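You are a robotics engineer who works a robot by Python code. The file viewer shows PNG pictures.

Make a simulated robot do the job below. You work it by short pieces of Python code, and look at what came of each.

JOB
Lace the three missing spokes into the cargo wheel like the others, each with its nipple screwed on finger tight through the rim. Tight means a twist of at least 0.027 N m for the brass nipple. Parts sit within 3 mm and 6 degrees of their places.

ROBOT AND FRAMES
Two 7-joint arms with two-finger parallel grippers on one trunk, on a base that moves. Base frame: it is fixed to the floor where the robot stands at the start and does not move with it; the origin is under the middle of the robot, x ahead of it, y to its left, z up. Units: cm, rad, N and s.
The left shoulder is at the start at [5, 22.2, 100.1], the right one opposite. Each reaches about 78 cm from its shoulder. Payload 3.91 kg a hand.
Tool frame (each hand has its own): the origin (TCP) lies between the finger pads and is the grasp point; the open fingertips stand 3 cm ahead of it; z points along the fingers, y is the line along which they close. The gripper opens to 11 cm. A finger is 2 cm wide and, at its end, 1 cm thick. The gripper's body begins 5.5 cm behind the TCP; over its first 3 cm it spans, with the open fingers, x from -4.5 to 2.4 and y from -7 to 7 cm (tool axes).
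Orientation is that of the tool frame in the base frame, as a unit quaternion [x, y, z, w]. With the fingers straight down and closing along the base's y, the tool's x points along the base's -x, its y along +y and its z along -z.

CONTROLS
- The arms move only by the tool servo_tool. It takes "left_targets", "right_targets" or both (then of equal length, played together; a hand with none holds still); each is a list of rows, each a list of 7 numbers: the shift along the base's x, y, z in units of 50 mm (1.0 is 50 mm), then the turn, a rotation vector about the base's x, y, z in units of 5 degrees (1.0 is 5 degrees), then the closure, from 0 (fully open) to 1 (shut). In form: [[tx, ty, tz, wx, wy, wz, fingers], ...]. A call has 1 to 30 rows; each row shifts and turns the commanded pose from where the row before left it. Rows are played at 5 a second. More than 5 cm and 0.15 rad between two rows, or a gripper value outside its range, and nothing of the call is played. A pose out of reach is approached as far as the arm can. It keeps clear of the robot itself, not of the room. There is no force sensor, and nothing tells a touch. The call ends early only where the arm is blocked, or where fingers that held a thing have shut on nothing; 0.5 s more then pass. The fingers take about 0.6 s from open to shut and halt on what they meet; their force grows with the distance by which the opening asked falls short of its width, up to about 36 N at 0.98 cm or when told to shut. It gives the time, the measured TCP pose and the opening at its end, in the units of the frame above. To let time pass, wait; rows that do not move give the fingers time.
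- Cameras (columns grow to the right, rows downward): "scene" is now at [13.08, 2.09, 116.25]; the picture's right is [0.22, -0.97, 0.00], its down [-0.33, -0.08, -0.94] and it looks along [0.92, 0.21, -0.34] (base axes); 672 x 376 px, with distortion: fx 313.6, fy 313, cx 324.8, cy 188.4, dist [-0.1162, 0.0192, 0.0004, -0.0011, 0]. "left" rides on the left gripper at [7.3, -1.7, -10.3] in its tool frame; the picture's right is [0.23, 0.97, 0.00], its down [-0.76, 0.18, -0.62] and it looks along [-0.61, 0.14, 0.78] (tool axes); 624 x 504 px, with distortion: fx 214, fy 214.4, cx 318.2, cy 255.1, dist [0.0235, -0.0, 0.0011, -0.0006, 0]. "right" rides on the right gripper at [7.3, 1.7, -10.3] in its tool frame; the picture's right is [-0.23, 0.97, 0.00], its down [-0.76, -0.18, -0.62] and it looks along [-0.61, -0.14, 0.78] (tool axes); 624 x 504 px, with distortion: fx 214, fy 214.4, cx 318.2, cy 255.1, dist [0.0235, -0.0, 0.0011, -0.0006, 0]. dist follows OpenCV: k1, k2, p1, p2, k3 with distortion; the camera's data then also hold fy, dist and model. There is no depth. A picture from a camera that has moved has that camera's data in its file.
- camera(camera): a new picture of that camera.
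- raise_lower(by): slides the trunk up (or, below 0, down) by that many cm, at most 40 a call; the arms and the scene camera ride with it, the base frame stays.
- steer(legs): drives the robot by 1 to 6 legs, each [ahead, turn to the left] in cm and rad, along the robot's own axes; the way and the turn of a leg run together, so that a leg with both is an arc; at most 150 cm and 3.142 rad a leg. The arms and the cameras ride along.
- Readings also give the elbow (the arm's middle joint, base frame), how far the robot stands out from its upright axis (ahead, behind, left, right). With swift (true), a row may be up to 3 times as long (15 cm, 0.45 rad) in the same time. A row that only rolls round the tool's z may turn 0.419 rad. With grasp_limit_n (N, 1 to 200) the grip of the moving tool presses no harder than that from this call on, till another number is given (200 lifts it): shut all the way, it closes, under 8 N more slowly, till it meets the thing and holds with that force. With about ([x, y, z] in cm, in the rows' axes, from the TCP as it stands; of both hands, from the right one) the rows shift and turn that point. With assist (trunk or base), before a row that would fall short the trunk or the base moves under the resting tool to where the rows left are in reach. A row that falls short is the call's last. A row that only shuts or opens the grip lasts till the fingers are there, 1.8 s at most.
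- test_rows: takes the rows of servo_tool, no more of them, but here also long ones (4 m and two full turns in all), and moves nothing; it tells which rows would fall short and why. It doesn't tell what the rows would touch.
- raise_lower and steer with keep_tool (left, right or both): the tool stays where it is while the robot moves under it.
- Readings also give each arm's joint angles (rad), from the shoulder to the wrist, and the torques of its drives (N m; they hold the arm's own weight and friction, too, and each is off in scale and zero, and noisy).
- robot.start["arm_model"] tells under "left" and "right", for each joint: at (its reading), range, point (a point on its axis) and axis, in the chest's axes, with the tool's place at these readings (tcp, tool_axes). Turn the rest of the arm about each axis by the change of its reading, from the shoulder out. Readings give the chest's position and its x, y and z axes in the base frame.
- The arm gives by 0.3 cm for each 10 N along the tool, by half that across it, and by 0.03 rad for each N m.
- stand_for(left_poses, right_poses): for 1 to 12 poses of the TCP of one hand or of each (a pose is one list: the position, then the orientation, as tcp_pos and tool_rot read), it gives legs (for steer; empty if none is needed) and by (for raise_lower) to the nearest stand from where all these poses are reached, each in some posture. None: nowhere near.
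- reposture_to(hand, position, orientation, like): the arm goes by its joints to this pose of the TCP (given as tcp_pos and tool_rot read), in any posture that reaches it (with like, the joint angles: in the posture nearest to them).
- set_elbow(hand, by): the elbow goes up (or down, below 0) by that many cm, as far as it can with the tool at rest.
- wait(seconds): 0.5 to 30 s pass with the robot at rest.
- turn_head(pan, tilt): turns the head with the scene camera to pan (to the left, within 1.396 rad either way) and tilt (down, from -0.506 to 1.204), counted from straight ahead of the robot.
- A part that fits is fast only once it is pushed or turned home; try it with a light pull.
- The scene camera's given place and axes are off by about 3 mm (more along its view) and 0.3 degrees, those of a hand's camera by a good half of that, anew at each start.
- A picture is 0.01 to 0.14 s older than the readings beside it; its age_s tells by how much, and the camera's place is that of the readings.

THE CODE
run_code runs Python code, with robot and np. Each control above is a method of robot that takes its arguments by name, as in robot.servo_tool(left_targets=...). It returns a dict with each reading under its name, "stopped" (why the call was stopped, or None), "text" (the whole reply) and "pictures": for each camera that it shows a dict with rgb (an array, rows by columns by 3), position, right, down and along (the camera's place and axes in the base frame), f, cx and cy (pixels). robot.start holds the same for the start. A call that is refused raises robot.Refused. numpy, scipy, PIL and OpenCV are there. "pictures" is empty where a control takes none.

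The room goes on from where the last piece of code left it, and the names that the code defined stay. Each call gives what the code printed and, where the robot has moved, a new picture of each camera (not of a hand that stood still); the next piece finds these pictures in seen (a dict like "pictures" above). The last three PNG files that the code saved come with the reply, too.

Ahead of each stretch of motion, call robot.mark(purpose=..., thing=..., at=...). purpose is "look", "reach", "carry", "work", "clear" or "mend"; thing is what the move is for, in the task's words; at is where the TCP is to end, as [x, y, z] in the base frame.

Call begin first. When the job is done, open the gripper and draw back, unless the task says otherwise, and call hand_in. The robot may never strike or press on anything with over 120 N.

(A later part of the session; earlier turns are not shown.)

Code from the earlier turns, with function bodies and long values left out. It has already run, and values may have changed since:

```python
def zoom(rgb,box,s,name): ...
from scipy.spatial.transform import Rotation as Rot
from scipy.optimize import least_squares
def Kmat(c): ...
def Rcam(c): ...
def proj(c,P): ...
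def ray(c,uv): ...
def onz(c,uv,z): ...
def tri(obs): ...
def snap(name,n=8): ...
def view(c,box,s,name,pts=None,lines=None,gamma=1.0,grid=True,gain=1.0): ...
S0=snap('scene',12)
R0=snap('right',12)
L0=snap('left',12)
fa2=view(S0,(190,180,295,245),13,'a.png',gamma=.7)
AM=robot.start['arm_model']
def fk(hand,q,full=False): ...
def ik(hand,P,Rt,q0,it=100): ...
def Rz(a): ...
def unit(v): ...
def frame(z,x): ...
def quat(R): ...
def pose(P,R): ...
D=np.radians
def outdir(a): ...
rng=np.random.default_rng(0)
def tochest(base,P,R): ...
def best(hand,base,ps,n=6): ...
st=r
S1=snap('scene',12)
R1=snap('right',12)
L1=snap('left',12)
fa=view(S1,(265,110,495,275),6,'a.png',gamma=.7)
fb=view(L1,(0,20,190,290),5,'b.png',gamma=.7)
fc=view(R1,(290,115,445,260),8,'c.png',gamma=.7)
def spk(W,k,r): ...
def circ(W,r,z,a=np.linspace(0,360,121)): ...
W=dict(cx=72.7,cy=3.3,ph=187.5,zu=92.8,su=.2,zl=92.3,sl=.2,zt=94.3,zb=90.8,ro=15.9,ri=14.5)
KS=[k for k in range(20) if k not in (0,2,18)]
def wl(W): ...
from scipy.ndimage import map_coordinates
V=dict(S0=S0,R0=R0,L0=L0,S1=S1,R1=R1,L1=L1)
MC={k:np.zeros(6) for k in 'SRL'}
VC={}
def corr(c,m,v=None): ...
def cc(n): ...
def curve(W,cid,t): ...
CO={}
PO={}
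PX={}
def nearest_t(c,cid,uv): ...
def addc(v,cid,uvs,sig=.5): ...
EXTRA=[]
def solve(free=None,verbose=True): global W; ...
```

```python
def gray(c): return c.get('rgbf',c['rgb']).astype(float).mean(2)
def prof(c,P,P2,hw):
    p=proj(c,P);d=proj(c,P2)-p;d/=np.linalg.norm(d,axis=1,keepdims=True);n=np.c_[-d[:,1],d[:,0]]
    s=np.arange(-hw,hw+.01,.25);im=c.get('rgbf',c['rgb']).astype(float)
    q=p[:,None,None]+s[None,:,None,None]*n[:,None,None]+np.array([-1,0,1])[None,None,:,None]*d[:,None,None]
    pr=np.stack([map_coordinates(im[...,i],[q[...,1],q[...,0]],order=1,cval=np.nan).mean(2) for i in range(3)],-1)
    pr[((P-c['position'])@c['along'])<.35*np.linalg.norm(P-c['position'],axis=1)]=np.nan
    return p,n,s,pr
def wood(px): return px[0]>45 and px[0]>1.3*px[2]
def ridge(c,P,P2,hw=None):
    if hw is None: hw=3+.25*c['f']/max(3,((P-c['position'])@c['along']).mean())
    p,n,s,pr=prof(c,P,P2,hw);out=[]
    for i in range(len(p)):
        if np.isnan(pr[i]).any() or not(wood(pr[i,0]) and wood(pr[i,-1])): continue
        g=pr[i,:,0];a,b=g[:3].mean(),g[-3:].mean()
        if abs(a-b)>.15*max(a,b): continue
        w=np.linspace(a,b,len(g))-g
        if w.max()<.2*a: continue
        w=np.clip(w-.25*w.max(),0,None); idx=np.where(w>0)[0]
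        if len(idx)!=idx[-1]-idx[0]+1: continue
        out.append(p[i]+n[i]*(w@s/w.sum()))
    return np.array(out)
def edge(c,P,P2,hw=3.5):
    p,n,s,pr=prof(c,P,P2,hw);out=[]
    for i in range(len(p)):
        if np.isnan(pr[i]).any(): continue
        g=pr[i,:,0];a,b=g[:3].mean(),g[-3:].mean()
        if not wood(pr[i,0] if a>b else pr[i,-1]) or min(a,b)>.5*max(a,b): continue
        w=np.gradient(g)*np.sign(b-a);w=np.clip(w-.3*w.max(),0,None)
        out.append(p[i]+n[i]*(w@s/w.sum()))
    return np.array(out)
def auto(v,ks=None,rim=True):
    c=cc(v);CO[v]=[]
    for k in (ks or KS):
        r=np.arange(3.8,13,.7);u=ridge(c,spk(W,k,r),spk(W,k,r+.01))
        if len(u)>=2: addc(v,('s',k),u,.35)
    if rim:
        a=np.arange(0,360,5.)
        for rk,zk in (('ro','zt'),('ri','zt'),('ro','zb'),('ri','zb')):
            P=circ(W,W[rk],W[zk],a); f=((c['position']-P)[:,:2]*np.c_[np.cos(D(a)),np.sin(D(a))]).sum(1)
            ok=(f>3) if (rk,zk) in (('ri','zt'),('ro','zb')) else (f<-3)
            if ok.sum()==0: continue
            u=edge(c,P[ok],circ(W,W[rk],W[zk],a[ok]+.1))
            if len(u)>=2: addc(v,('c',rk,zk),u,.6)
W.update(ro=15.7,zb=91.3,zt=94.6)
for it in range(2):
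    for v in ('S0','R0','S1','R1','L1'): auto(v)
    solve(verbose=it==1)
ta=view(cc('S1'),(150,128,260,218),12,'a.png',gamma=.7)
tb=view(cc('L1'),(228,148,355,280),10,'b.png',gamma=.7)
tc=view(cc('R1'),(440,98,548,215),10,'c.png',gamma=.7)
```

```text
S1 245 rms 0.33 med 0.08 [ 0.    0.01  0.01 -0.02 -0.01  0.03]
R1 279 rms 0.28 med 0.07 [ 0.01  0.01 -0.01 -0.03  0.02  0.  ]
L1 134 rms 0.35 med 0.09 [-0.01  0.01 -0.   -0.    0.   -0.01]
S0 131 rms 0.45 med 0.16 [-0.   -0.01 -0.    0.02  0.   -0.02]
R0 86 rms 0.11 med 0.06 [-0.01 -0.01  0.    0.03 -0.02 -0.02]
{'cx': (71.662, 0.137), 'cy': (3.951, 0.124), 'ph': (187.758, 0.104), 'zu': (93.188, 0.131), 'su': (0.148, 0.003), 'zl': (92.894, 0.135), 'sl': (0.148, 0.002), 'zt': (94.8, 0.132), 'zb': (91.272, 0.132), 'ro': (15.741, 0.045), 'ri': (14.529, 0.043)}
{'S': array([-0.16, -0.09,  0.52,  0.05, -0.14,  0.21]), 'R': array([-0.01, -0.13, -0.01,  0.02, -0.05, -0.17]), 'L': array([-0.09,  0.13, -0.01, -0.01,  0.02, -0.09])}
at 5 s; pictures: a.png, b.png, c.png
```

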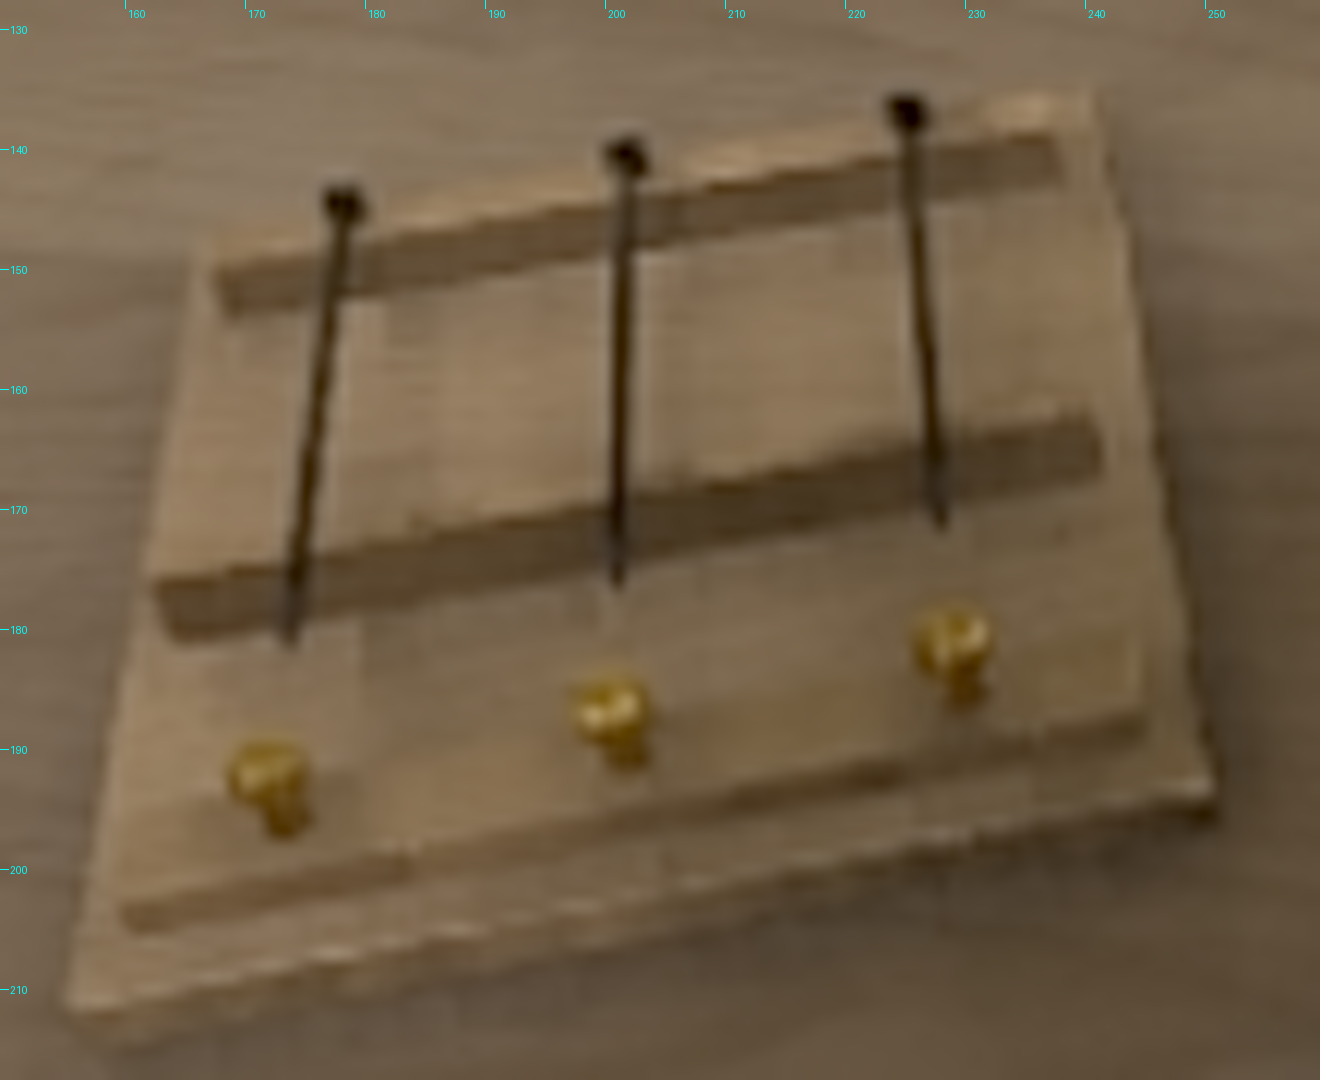

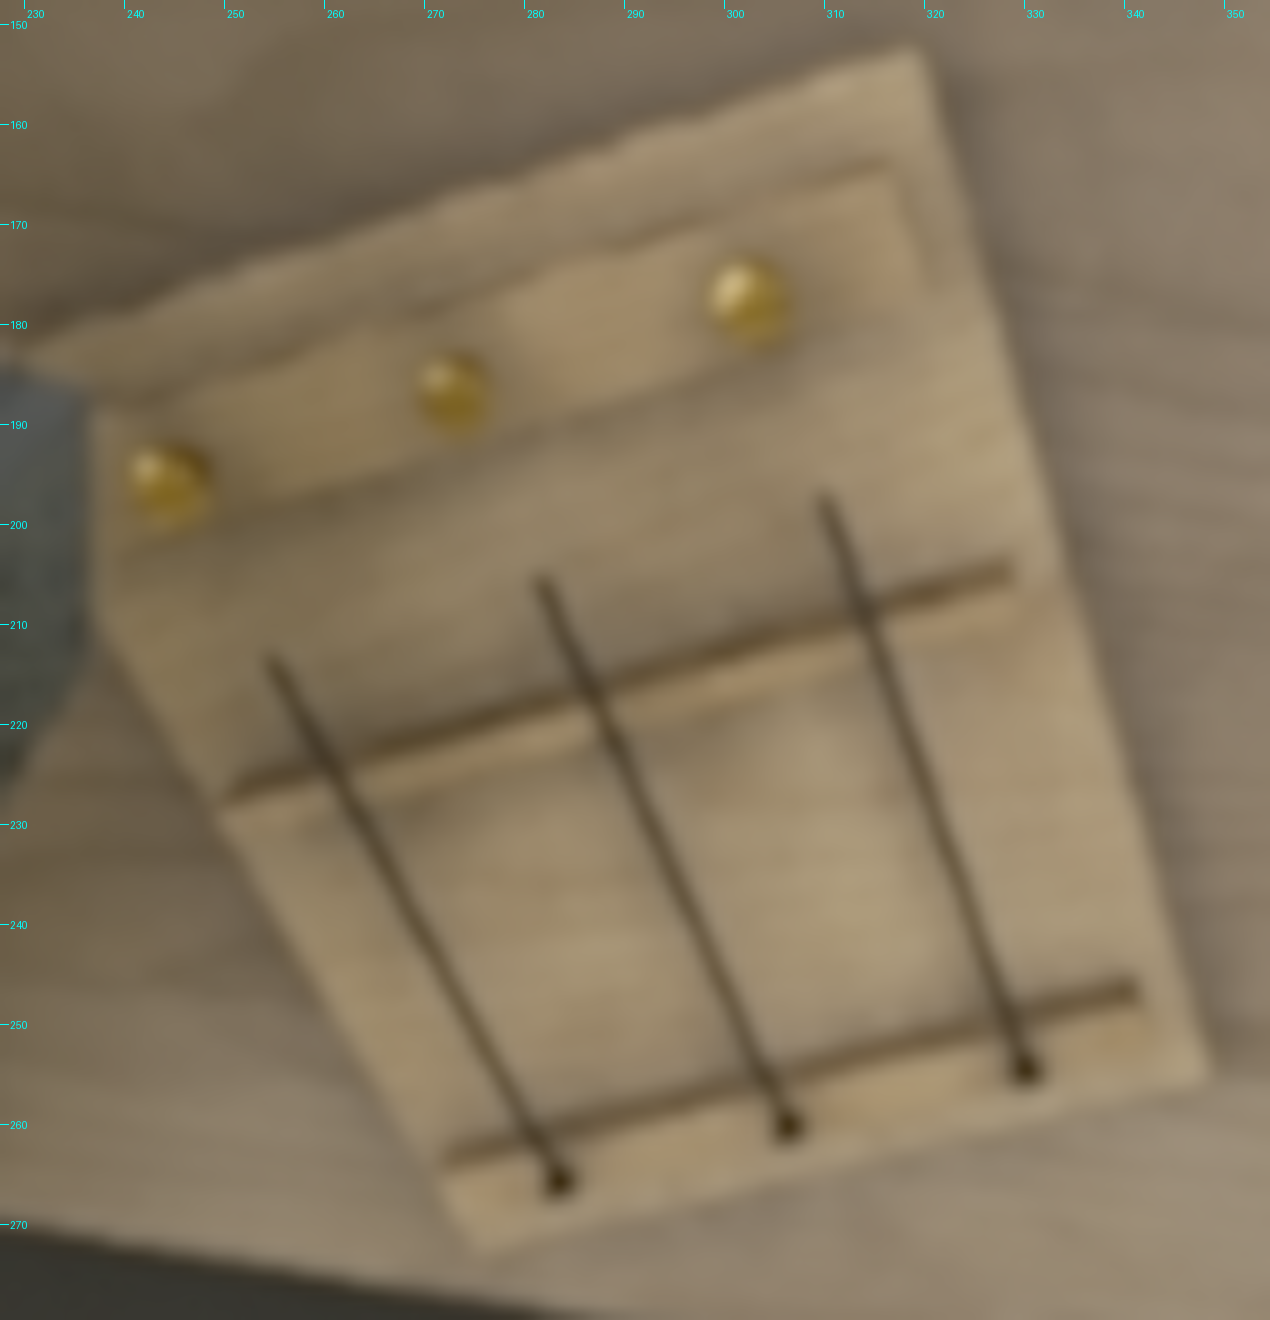

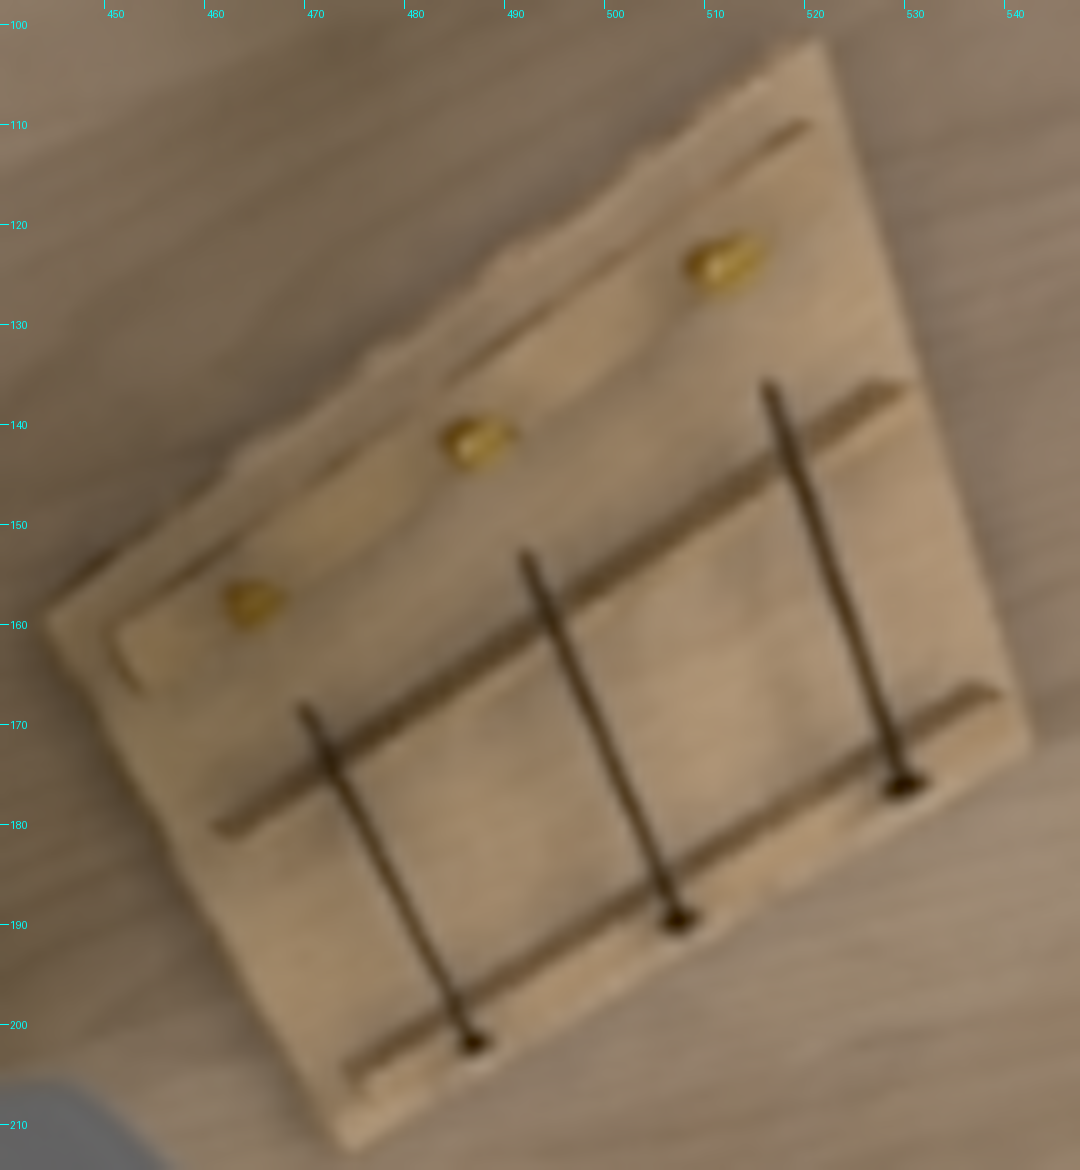

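```python
def P3(name,s,l,r,s0=None,sig=.4):
    PO[name]=[('S1',ta(*s),sig),('L1',tb(*l),sig),('R1',tc(*r),sig)]+([('S0',fa2(*s0),sig)] if s0 else [])
P3('h0',(343,204),(1025,1069),(903,785),(370,217),.25)
P3('h1',(625,158),(788,1126),(678,920),(624,192),.25)
P3('h2',(906,113),(559,1181),(473,1043),(872,166),.25)
P3('t0',(290,645),(823,492),(766,379),sig=.5)
P3('t1',(616,587),(539,574),(523,550),sig=.5)
P3('t2',(941,529),(269,654),(302,704),sig=.5)
P3('n0',(268,773),(750,303),(729,263),(359,545),.5)
P3('n1',(610,708),(456,394),(481,441),(668,506),.5)
P3('n2',(953,642),(170,485),(255,604),(967,469),.5)
P3('c0',(66,1010),(921,43),(823,33),sig=.7)
P3('c1',(198,243),(1213,1079),(1036,748),sig=.9)
P3('c2',(1097,90),(478,1259),(347,1155),sig=.9)
solve()
for k,v in PX.items(): print(k,v,[np.round(proj(cc(o[0]),v)[0]-o[1],1) for o in PO[k]])
for i in range(3):
    d=PX['h%d'%i]-PX['t%d'%i];print(np.linalg.norm(d),np.degrees(np.arctan2(d[1],d[0])))
view(cc('S1'),(350,135,410,210),16,'a.png',gamma=1,gain=1.4)
view(cc('L1'),(0,150,90,230),14,'b.png',gamma=1,gain=1.3)
view(cc('S0'),(360,168,410,228),20,'c.png',gamma=1,gain=1.4)
```

```text
S1 245 rms 0.33 med 0.09 [-0.    0.01  0.01 -0.02 -0.01  0.05]
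R1 279 rms 0.28 med 0.07 [ 0.01  0.   -0.   -0.03  0.02 -0.  ]
L1 134 rms 0.35 med 0.1 [-0.01  0.01  0.   -0.    0.   -0.01]
S0 131 rms 0.45 med 0.16 [ 0.   -0.02 -0.01  0.02  0.01 -0.04]
R0 86 rms 0.11 med 0.07 [-0.01 -0.01  0.    0.03 -0.03 -0.02]
{'cx': (71.672, 0.134), 'cy': (3.97, 0.118), 'ph': (187.774, 0.102), 'zu': (93.185, 0.127), 'su': (0.148, 0.003), 'zl': (92.888, 0.13), 'sl': (0.149, 0.002), 'zt': (94.791, 0.127), 'zb': (91.262, 0.128), 'ro': (15.746, 0.044), 'ri': (14.532, 0.042)}
{'S': array([-0.11, -0.12,  0.47,  0.01, -0.22,  0.18]), 'R': array([ 0.01, -0.14, -0.01,  0.01, -0.05, -0.19]), 'L': array([-0.09,  0.13,  0.01, -0.03,  0.03, -0.06])}
axle [71.14  3.92 99.11] [array([-0. , -0.3]), array([ 0.2, -0.2]), array([0.2, 0.4])]
gL [61.81  9.21 94.03] [array([ 0.2, -0.2]), array([-0. , -0.9]), array([0. , 0.1])]
bR [ 57.32 -15.03  87.77] [array([-0.1,  0.1]), array([-0.1, -0. ]), array([ 0. , -1.7]), array([-1.6, -0.9])]
h0 [77.17 44.36 88.61] [array([-0.1,  0.1]), array([-0.1,  0.1]), array([0.1, 0. ]), array([-0. ,  0.1])]
h1 [79.62 40.28 88.55] [array([0.1, 0. ]), array([-0.1,  0.1]), array([ 0.1, -0. ]), array([-0.1,  0.1])]
h2 [82.04 36.15 88.55] [array([ 0. , -0.1]), array([-0. ,  0.1]), array([ 0. , -0.1]), array([-0. ,  0.1])]
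t0 [66.83 38.31 88.48] [array([-0.4,  0. ]), array([-0. , -0.1]), array([-0.2,  0.3])]
t1 [69.25 34.17 88.47] [array([-0.1, -0.1]), array([0., 0.]), array([-0.2, -0.1])]
t2 [71.69 30.04 88.46] [array([-0. , -0.2]), array([0.1, 0. ]), array([-0.2, -0.2])]
n0 [64.15 36.68 88.67] [array([-0.1, -0.1]), array([ 0.1, -0.1]), array([-0.1,  0.1]), array([ 0.1, -0. ])]
n1 [66.55 32.59 88.67] [array([-0.2,  0.1]), array([-0.2,  0.2]), array([-0.,  0.]), array([-0.1,  0.1])]
n2 [69.   28.45 88.69] [array([-0.3,  0.2]), array([-0.1,  0.2]), array([-0.,  0.]), array([ 0.1, -0. ])]
c0 [60.64 38.38 86.92] [array([-0.6,  0.2]), array([-0.3,  0.4]), array([-0.2, -0.1])]
c1 [77.88 48.59 86.79] [array([-0.1, -0.2]), array([ 0.1, -0.1]), array([-0.2, -0. ])]
c2 [86.02 34.76 86.88] [array([ 0. , -0.4]), array([ 0.2, -0.4]), array([-0.1,  0.1])]
11.975058893363762 30.32670218725794
12.035388796708705 30.470666561419744
12.019010148609553 30.557069262451908
at 5 s; pictures: a.png, b.png, c.png
```

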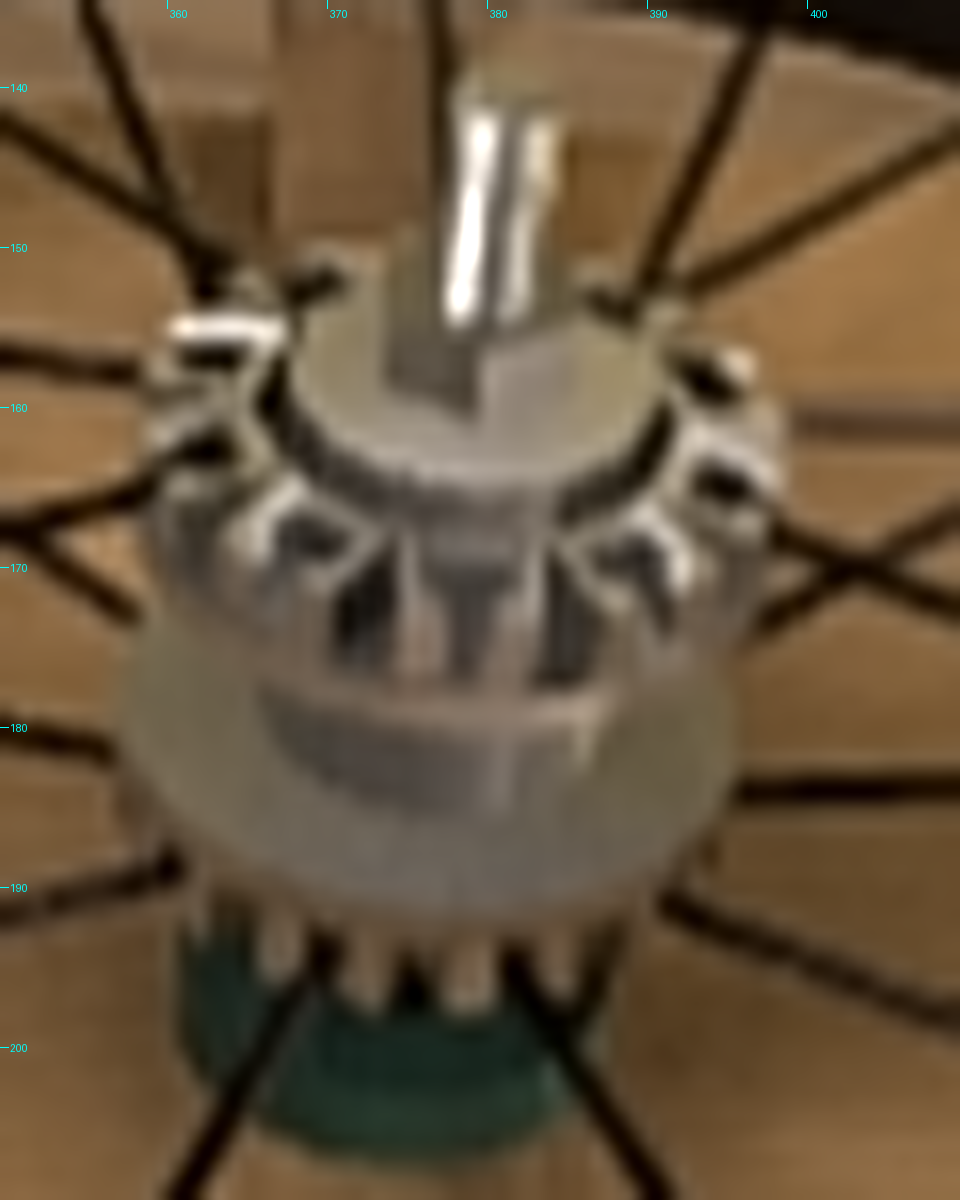

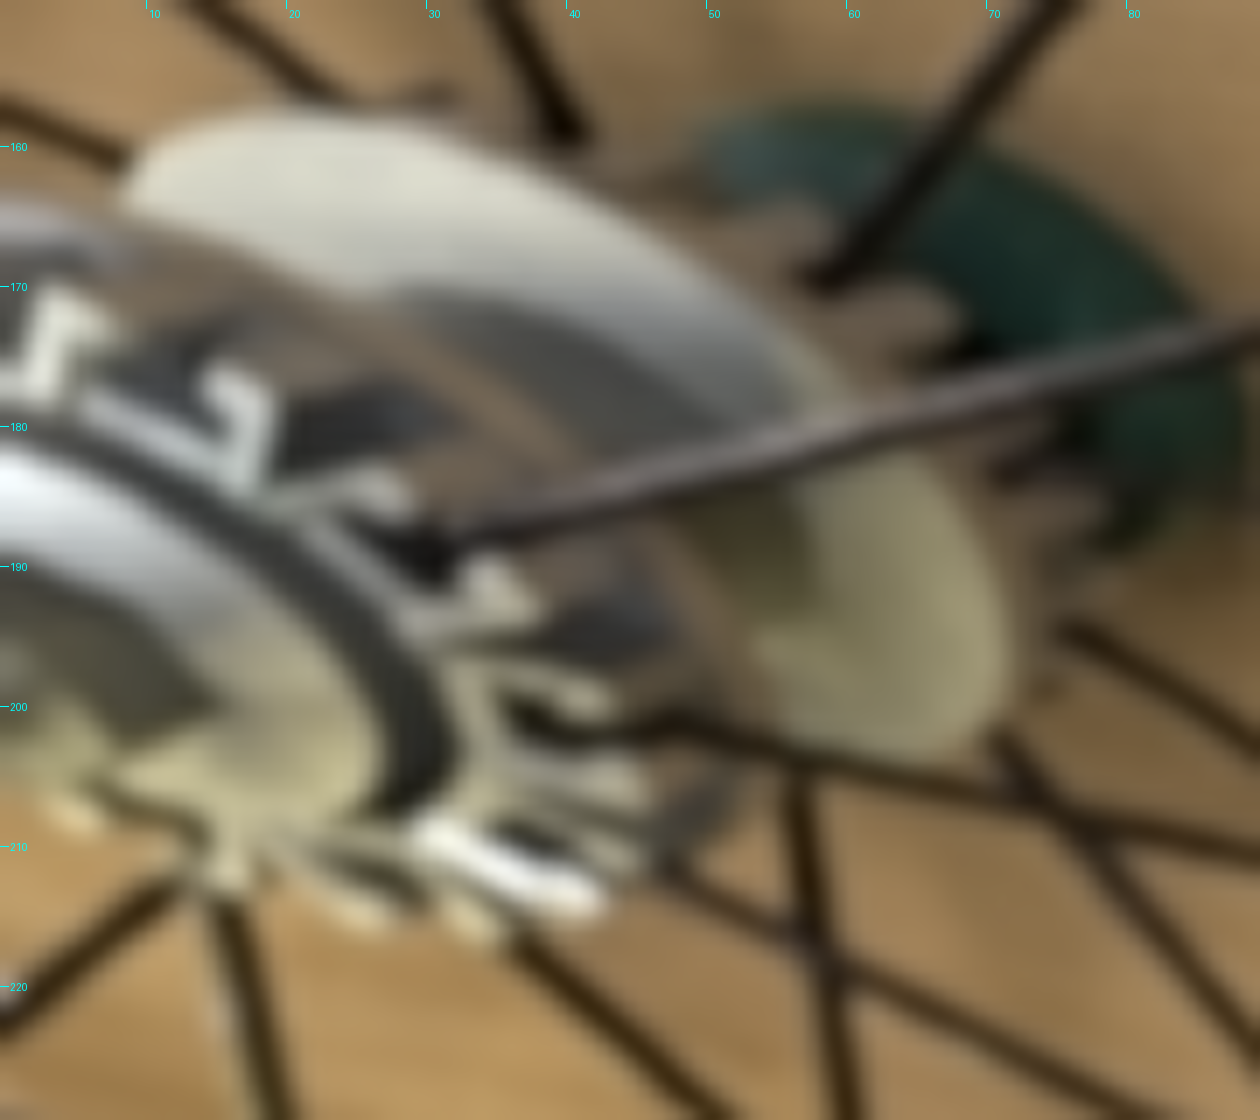

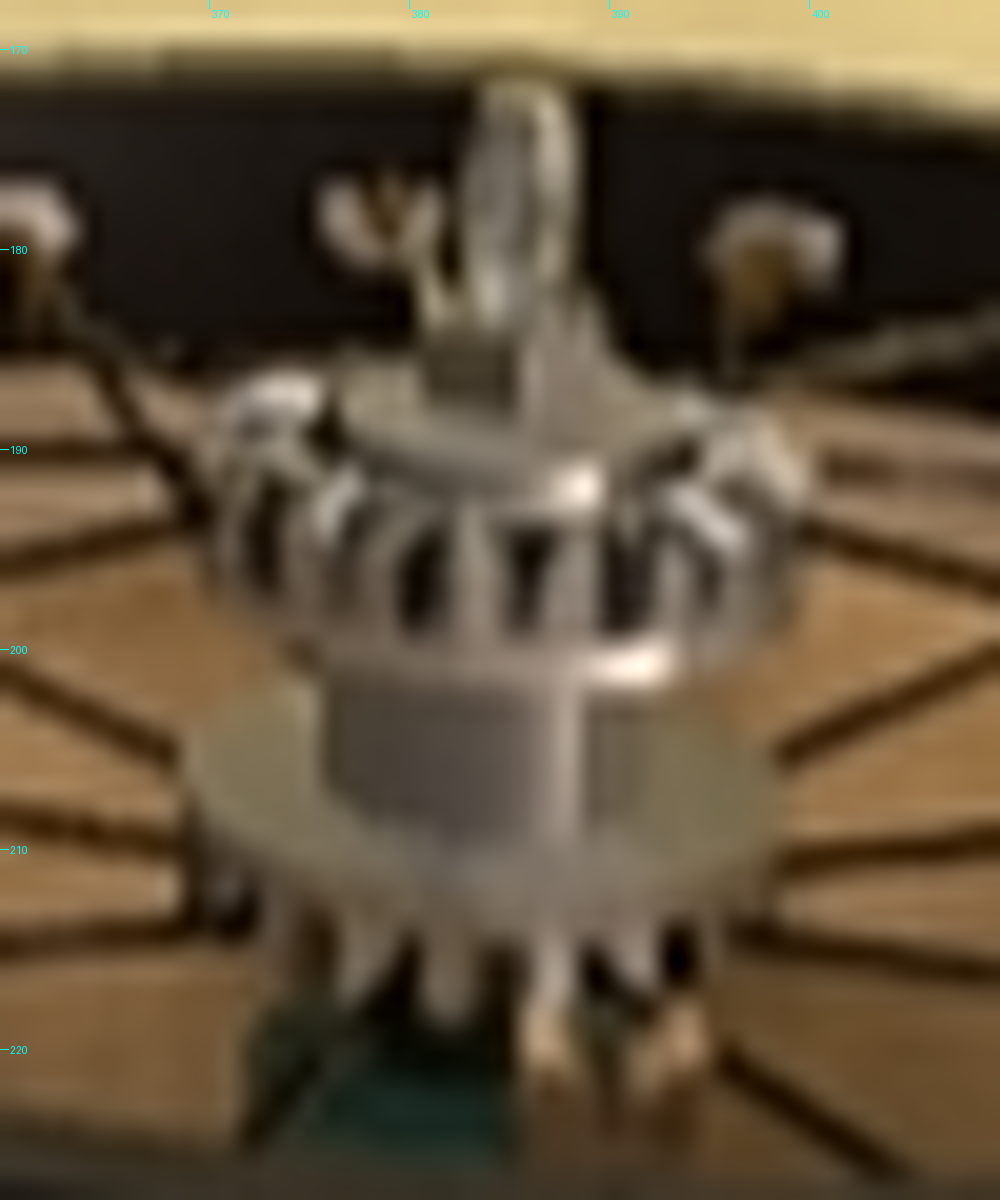

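```python
from scipy.spatial.transform import Slerp
ST=dict(st)
def meas(hand,r=None):
    r=r or ST; return np.array(r[hand+'_tcp_pos'],float),Rot.from_quat(r[hand+'_tool_rot']).as_matrix()
CMD={h:meas(h) for h in ('left','right')}; GR={'left':0.,'right':0.}
def clos(w): return float(np.clip(1-w/11,0,1))
def plan(hand,wps,v=3.5,w=.125,grip=None,start=None,g0=None,nmin=2,blend=True):
    P0,R0_=start or CMD[hand]; Ps=np.array([P0]+[p for p,_ in wps]); Rs=Rot.from_matrix([R0_]+[R for _,R in wps])
    L=np.maximum(np.linalg.norm(np.diff(Ps,axis=0),axis=1)/v,(Rs[1:]*Rs[:-1].inv()).magnitude()/w)+1e-6
    s=np.r_[0,np.cumsum(L)]; n=max(nmin,int(np.ceil(s[-1]+1.3)))
    wt=np.ones(n)
    if n>=5: wt[[0,-1]]=.5; wt[[1,-2]]=.85
    u=np.cumsum(wt)/wt.sum()*s[-1]; u[-1]=s[-1]
    P=np.stack([np.interp(u,s,Ps[:,i]) for i in range(3)],1); R=Slerp(s,Rs)(u).as_matrix()
    if blend and len(wps)>1 and n>4: P[1:-1]=.25*P[:-2]+.5*P[1:-1]+.25*P[2:]
    g0=GR[hand] if g0 is None else g0; g1=g0 if grip is None else grip
    return [(P[i],R[i],g0+(g1-g0)*min(1,(i+1)/min(n,4))) for i in range(n)]
def torows(hand,tr):
    P0,R0_=CMD[hand];rows=[]
    for P,R,g in tr:
        rows.append([*((P-P0)/5),*(np.degrees(Rot.from_matrix(R@R0_.T).as_rotvec())/5),g]);P0,R0_=P,R
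    return [[float(x) for x in r] for r in rows]
def test(hand,tr):
    k=int(np.ceil(len(tr)/30)); t=tr[::-1][::k][::-1]
    r=robot.test_rows(**{hand+'_targets':torows(hand,t)});print('TEST',r['text']);return r
def report(hand):
    P,R=meas(hand);print(hand,'t',ST['clock'],'pos',P,'err',P-CMD[hand][0],'rot err',np.degrees(Rot.from_matrix(R@CMD[hand][1].T).as_rotvec()),'grip',ST[hand+'_grip_width'],'\n  q',ST[hand+'_joint angles'],'tau',ST[hand+'_joint torques'],'elbow',ST[hand+'_elbow'],'chest',ST['chest position'])
def run(hand,tr,quiet=False,**kw):
    for i in range(0,len(tr),30):
        t=tr[i:i+30]; r=robot.servo_tool(**{hand+'_targets':torows(hand,t)},**kw); ST.update(r)
        CMD[hand]=(t[-1][0].copy(),t[-1][1].copy());GR[hand]=t[-1][2]
        if r['stopped']:
            print('STOPPED',r['stopped']);report(hand);CMD[hand]=meas(hand);raise RuntimeError(r['stopped'])
    if not quiet: report(hand)
    return r
def hold(hand,g,n=1): return [(CMD[hand][0],CMD[hand][1],g)]*n
# head radius of laced spokes
for v,k,uv in [('S1',16,(350+205.5/16-.5,135+448.5/16-.5)),('S1',4,(350+715.5/16-.5,135+484.5/16-.5)),('L1',16,(425.5/14-.5,150+555.5/14-.5)),('R1',16,fc(677,663)),('R1',4,fc(518,716)),('R1',14,fc(685,707)),('R1',6,fc(531,759))]:
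    print(v,k,nearest_t(cc(v),('s',k),uv))
TD=outdir(30.5)
Rpick=frame([0,0,-1],TD)
GS=5.2; ZS=2.3
def pickP(i): h=PX['h%d'%i].copy();h[2]=88.52;return h-GS*TD+[0,0,ZS]
tr=plan('left',[(pickP(2)+[0,0,4],Rpick)],grip=clos(3))
print(len(tr));r=test('left',tr)
def placePose(k,rh=2.25,up=0):
    h=spk(W,k,rh)[0];x=unit(h-spk(W,k,10)[0]);y=np.cross([0,0,-1],x);R=frame(np.cross(x,y),x)
    return h-R@np.array([GS,0,ZS])+[0,0,up],R
for k in (18,0,2):
    r=test('left',tr+plan('left',[(pickP(2)+[-3,-3,15],Rpick),placePose(k,up=9),placePose(k)],start=tr[-1][:2]))
```

```text
S1 16 [2.4]
S1 4 [2.3]
L1 16 [2.15]
R1 16 [2.45]
R1 4 [2.4]
R1 14 [2.45]
R1 6 [2.45]
23
TEST every row is in reach
TEST left hand would fall short: row 18, 19, 20 (row 18: joint 1, 2 at its end (1 is at the shoulder); short by 1.0 cm and 0.035 rad; another posture of the arm reaches the last pose; with assist the robot looks for a place from which the rows are in reach)
TEST left hand would fall short: row 17, 18, 19, 20 (row 17: joint 1, 2 at its end (1 is at the shoulder); short by 2.1 cm and 0.035 rad; another posture of the arm reaches the last pose; with assist the robot looks for a place from which the rows are in reach)
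TEST left hand would fall short: row 16, 17, 18, 19, 20 (row 16: joint 1, 2 at its end (1 is at the shoulder); short by 2.8 cm and 0.017 rad; another posture of the arm reaches the last pose; with assist the robot looks for a place from which the rows are in reach)
at 5 s; pictures: scene
```

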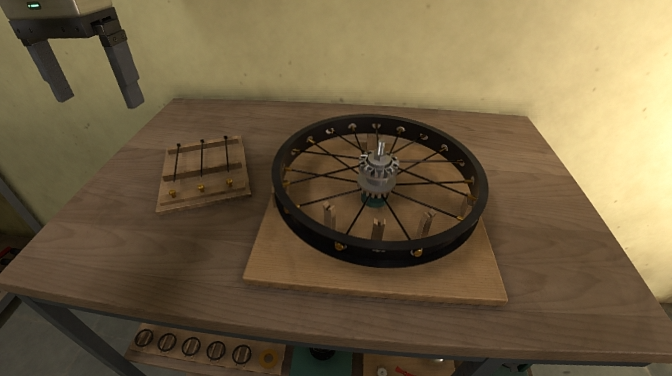

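```python
def base_now(): 
    c=ST['chest position'];a=ST['chest axes'][0];return (c[0],c[1],np.arctan2(a[1],a[0]),c[2])
def sols(hand,P,R,base=None,n=60,top=5,show=True):
    base=base or base_now();Pc,Rc=tochest(base,P,R);lo,hi=np.array(AM[hand]['range']).T;o=[]
    for k in range(n):
        q,e=ik(hand,Pc,Rc,rng.uniform(lo,hi),50)
        if e<1e-3:
            el=Rz(base[2])@fk(hand,q,True)[2][3]+[base[0],base[1],base[3]]
            o.append((np.minimum(q-lo,hi-q).min(),q,el))
    o.sort(key=lambda x:-x[0])
    if show:
        for x in o[:top]: print(round(x[0],2),x[1],x[2])
        print()
    return o
sols('left',pickP(2)+[-4,0,16],Rpick,top=8);sols('left',pickP(2),Rpick);sols('left',pickP(0),Rpick)
for k in (18,0,2): sols('left',*placePose(k))
```

```text
0.38 [ 2.21  0.72 -2.18  1.16 -1.09  1.63  0.84] [ 45.68  40.5  123.28]
0.17 [ 1.93  0.79 -1.64  1.16  1.73 -1.84 -2.23] [ 47.11  41.93 117.89]
0.14 [ 1.89  0.79 -1.57  1.16  1.69 -1.87 -2.23] [ 47.35  41.95 117.13]
0.14 [ 1.88  0.79 -1.56  1.16 -1.46  1.87  0.92] [ 47.38  41.94 117.08]
0.12 [-0.89  2.45  0.87  1.16 -1.02  1.59  0.82] [ 45.49  40.02 124.2 ]
0.12 [-0.89  2.45  0.87  1.16 -1.02  1.59  0.82] [ 45.48  39.98 124.26]
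0.1 [ 1.84  0.79 -1.48  1.16  1.64 -1.9  -2.22] [ 47.64  41.92 116.28]
0.07 [ 2.02 -0.33  1.8   1.16 -1.99 -1.67  2.87] [ 52.33  14.28 122.2 ]

0.55 [ 1.7   0.72 -1.84  1.05 -1.4   1.46  0.84] [ 49.67  40.35 112.66]
0.5 [ 1.63  0.73 -1.71  1.05  1.66 -1.51 -2.29] [ 49.6   40.56 111.4 ]
0.23 [ 1.91 -0.17  2.3   1.05  0.91  1.21 -0.1 ] [ 54.53  18.6  118.76]
0.21 [ 1.93  0.62 -2.36  1.05  2.13 -1.26 -2.38] [ 50.18  38.17 117.7 ]
0.2 [ 1.86 -0.21  2.19  1.05  1.02  1.26 -0.14] [ 54.74  17.63 117.53]

0.35 [ 1.4   0.98 -1.3   1.21  1.43 -1.66 -2.4 ] [ 44.19  45.76 107.59]
0.32 [ 1.36  0.97 -1.23  1.21 -1.74  1.68  0.74] [ 44.25  45.64 106.94]
0.28 [ 1.86 -0.12  2.07  1.21  1.12  1.26 -0.41] [ 54.99  20.34 117.71]
0.24 [ 1.22  0.93 -0.99  1.21 -1.87  1.77  0.72] [ 44.48  45.04 104.71]
0.22 [ 1.45 -0.18  1.38  1.21  1.75  1.69 -0.47] [ 55.62  18.64 106.85]

0.68 [ 1.93  0.52 -1.84  1.83 -1.39  1.31  0.77] [ 51.37  35.33 119.17]
0.67 [ 1.9   0.53 -1.8   1.83 -1.41  1.34  0.77] [ 51.53  35.49 118.45]
0.54 [ 2.08  0.47 -2.02  1.83 -1.27  1.17  0.73] [ 50.41  34.11 122.8 ]
0.36 [ 2.23  0.4  -2.2   1.83 -1.12  1.03  0.67] [ 49.17  32.1  126.36]
0.32 [ 1.52  0.53 -1.33  1.83 -1.67  1.68  0.79] [ 52.85  35.45 109.18]

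0.63 [ 2.03  0.3  -1.94  1.75 -1.31  1.28  1.49] [ 52.46  29.11 122.43]
0.62 [ 1.93  0.33 -1.82  1.75 -1.4   1.38  1.52] [ 53.29  29.92 119.88]
0.61 [ 1.92  0.33 -1.8   1.76  1.73 -1.4  -1.62] [ 53.38  30.01 119.55]
0.6 [ 1.9   0.34 -1.79  1.76  1.72 -1.41 -1.62] [ 53.48  30.09 119.18]
0.46 [ 1.76  0.35 -1.62  1.76  1.6  -1.55 -1.61] [ 54.31  30.57 115.42]

0.51 [ 1.92  0.11 -1.83  1.48 -1.33  1.46  2.07] [ 54.39  23.52 119.78]
0.51 [ 1.93  0.11 -1.85  1.48 -1.32  1.45  2.07] [ 54.27  23.42 120.15]
0.38 [ 1.75  0.14 -1.63  1.48  1.63 -1.63 -1.04] [ 55.46  24.26 115.45]
0.29 [ 1.67  0.14 -1.52  1.48  1.53 -1.72 -1.04] [ 55.78  24.27 113.17]
0.28 [ 1.66  0.14 -1.51  1.48  1.52 -1.73 -1.04] [ 55.81  24.25 112.93]
at 5 s; pictures: none, as the robot has not moved
```

```python
Pa=pickP(2)+[0,0,7.5]
q0=np.array(ST['left_joint angles']);b=base_now()
q1,e=ik('left',*tochest(b,Pa,Rpick),[1.9,.72,-2.0,1.1,1.85,-1.5,-2.3]);print(q1,e)
for u in np.linspace(0,1,11):
    P,R,pts,_=fk('left',q0+(q1-q0)*u,True);print(P+[b[0],b[1],b[3]],R[:,2],pts[3]+[b[0],b[1],b[3]])
```

```text
[ 1.91  0.68 -1.98  1.02  1.89 -1.55 -2.33] 2.6850956112532668e-05
[ 60.28  38.12 110.02] [-0.  0. -1.] [ 32.96  46.74 125.6 ]
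[ 58.61  44.65 108.65] [ 0.05 -0.11 -0.99] [ 29.23  49.09 122.56]
[ 57.28  48.88 105.23] [ 0.1  -0.23 -0.97] [ 27.1   50.76 118.47]
[ 57.18  50.47 100.59] [ 0.12 -0.35 -0.93] [ 26.84  51.7  114.03]
[58.62 49.51 95.86] [ 0.11 -0.46 -0.88] [ 28.43  51.87 109.97]
[61.31 46.57 92.05] [ 0.07 -0.53 -0.85] [ 31.58  51.29 106.99]
[64.66 42.5  89.75] [ 0.01 -0.55 -0.84] [ 35.75  50.   105.59]
[68.13 38.35 89.15] [-0.05 -0.51 -0.86] [ 40.28  48.09 106.05]
[71.47 35.07 90.25] [-0.09 -0.4  -0.91] [ 44.45  45.63 108.36]
[74.64 33.37 93.16] [-0.07 -0.23 -0.97] [ 47.63  42.74 112.29]
[77.56 33.51 98.32] [ 0.  0. -1.] [ 49.32  39.52 117.37]
at 5 s; pictures: none, as the robot has not moved
```

```python
Pa=pickP(2)+[-5,0,16]
q1,e=ik('left',*tochest(b,Pa,Rpick),[2.2,.72,-2.15,1.2,2.0,-1.65,-2.3]);print(q1,e)
robot.mark(purpose='reach',thing='first spoke',at=pickP(2).tolist())
r=robot.reposture_to(hand='left',position=Pa.tolist(),orientation=quat(Rpick),like=q1.tolist());ST.update(r);print(r['stopped'])
CMD['left']=(Pa,Rpick);report('left')
V['L2']=snap('left',10);V['S2']=snap('scene',10);V['R2']=snap('right',10)
```

```text
[ 2.21  0.76 -2.14  1.22  2.02 -1.64 -2.27] 1.5074040388148444e-06
None
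left t 10.2 pos [ 72.64  33.68 106.83] err [0.08 0.17 0.01] rot err [-0.2   0.3   0.24] grip 10.99 
  q [2.157, 0.78, -2.032, 1.211, 1.962, -1.693, -2.248] tau [12.74, -3.45, 5.17, -2.19, -0.06, 0.0, 0.02] elbow [45.56, 41.86, 121.96] chest [21.11, -0.05, 109.97]
at 10 s; pictures: scene, left
```

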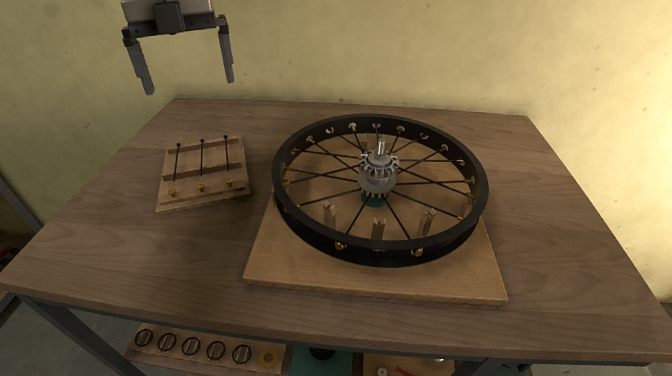

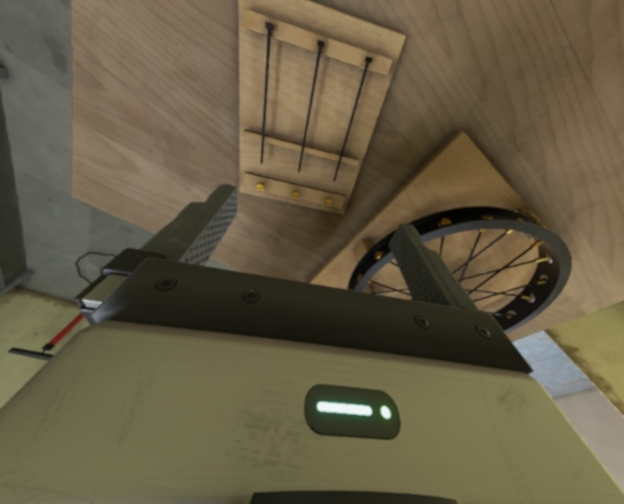

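```python
names=['h0','h1','h2','t0','t1','t2','n0','n1','n2','c0','c1','c2']
ta=view(cc('L2'),(225,0,415,225),6,'a.png',gamma=.8,pts=[PX[n] for n in names])
tb=view(cc('L2'),(340,190,580,340),6,'b.png',gamma=.7,lines=wl(W))
P,R=meas('left')
def toolpts(P,R,w=11): return [P+R@np.array([x,s*(w/2+t),z]) for x in (-1,1) for s in (-1,1) for t in (0,1) for z in (3,)]+[P+R@np.array([x,y,z]) for x in (-4.5,2.4) for y in (-7,7) for z in (-5.5,-8.5)]
tc=view(cc('S2'),(110,0,250,105),10,'c.png',gamma=.7,pts=toolpts(P,R))
```

```text
at 10 s; pictures: a.png, b.png, c.png
```

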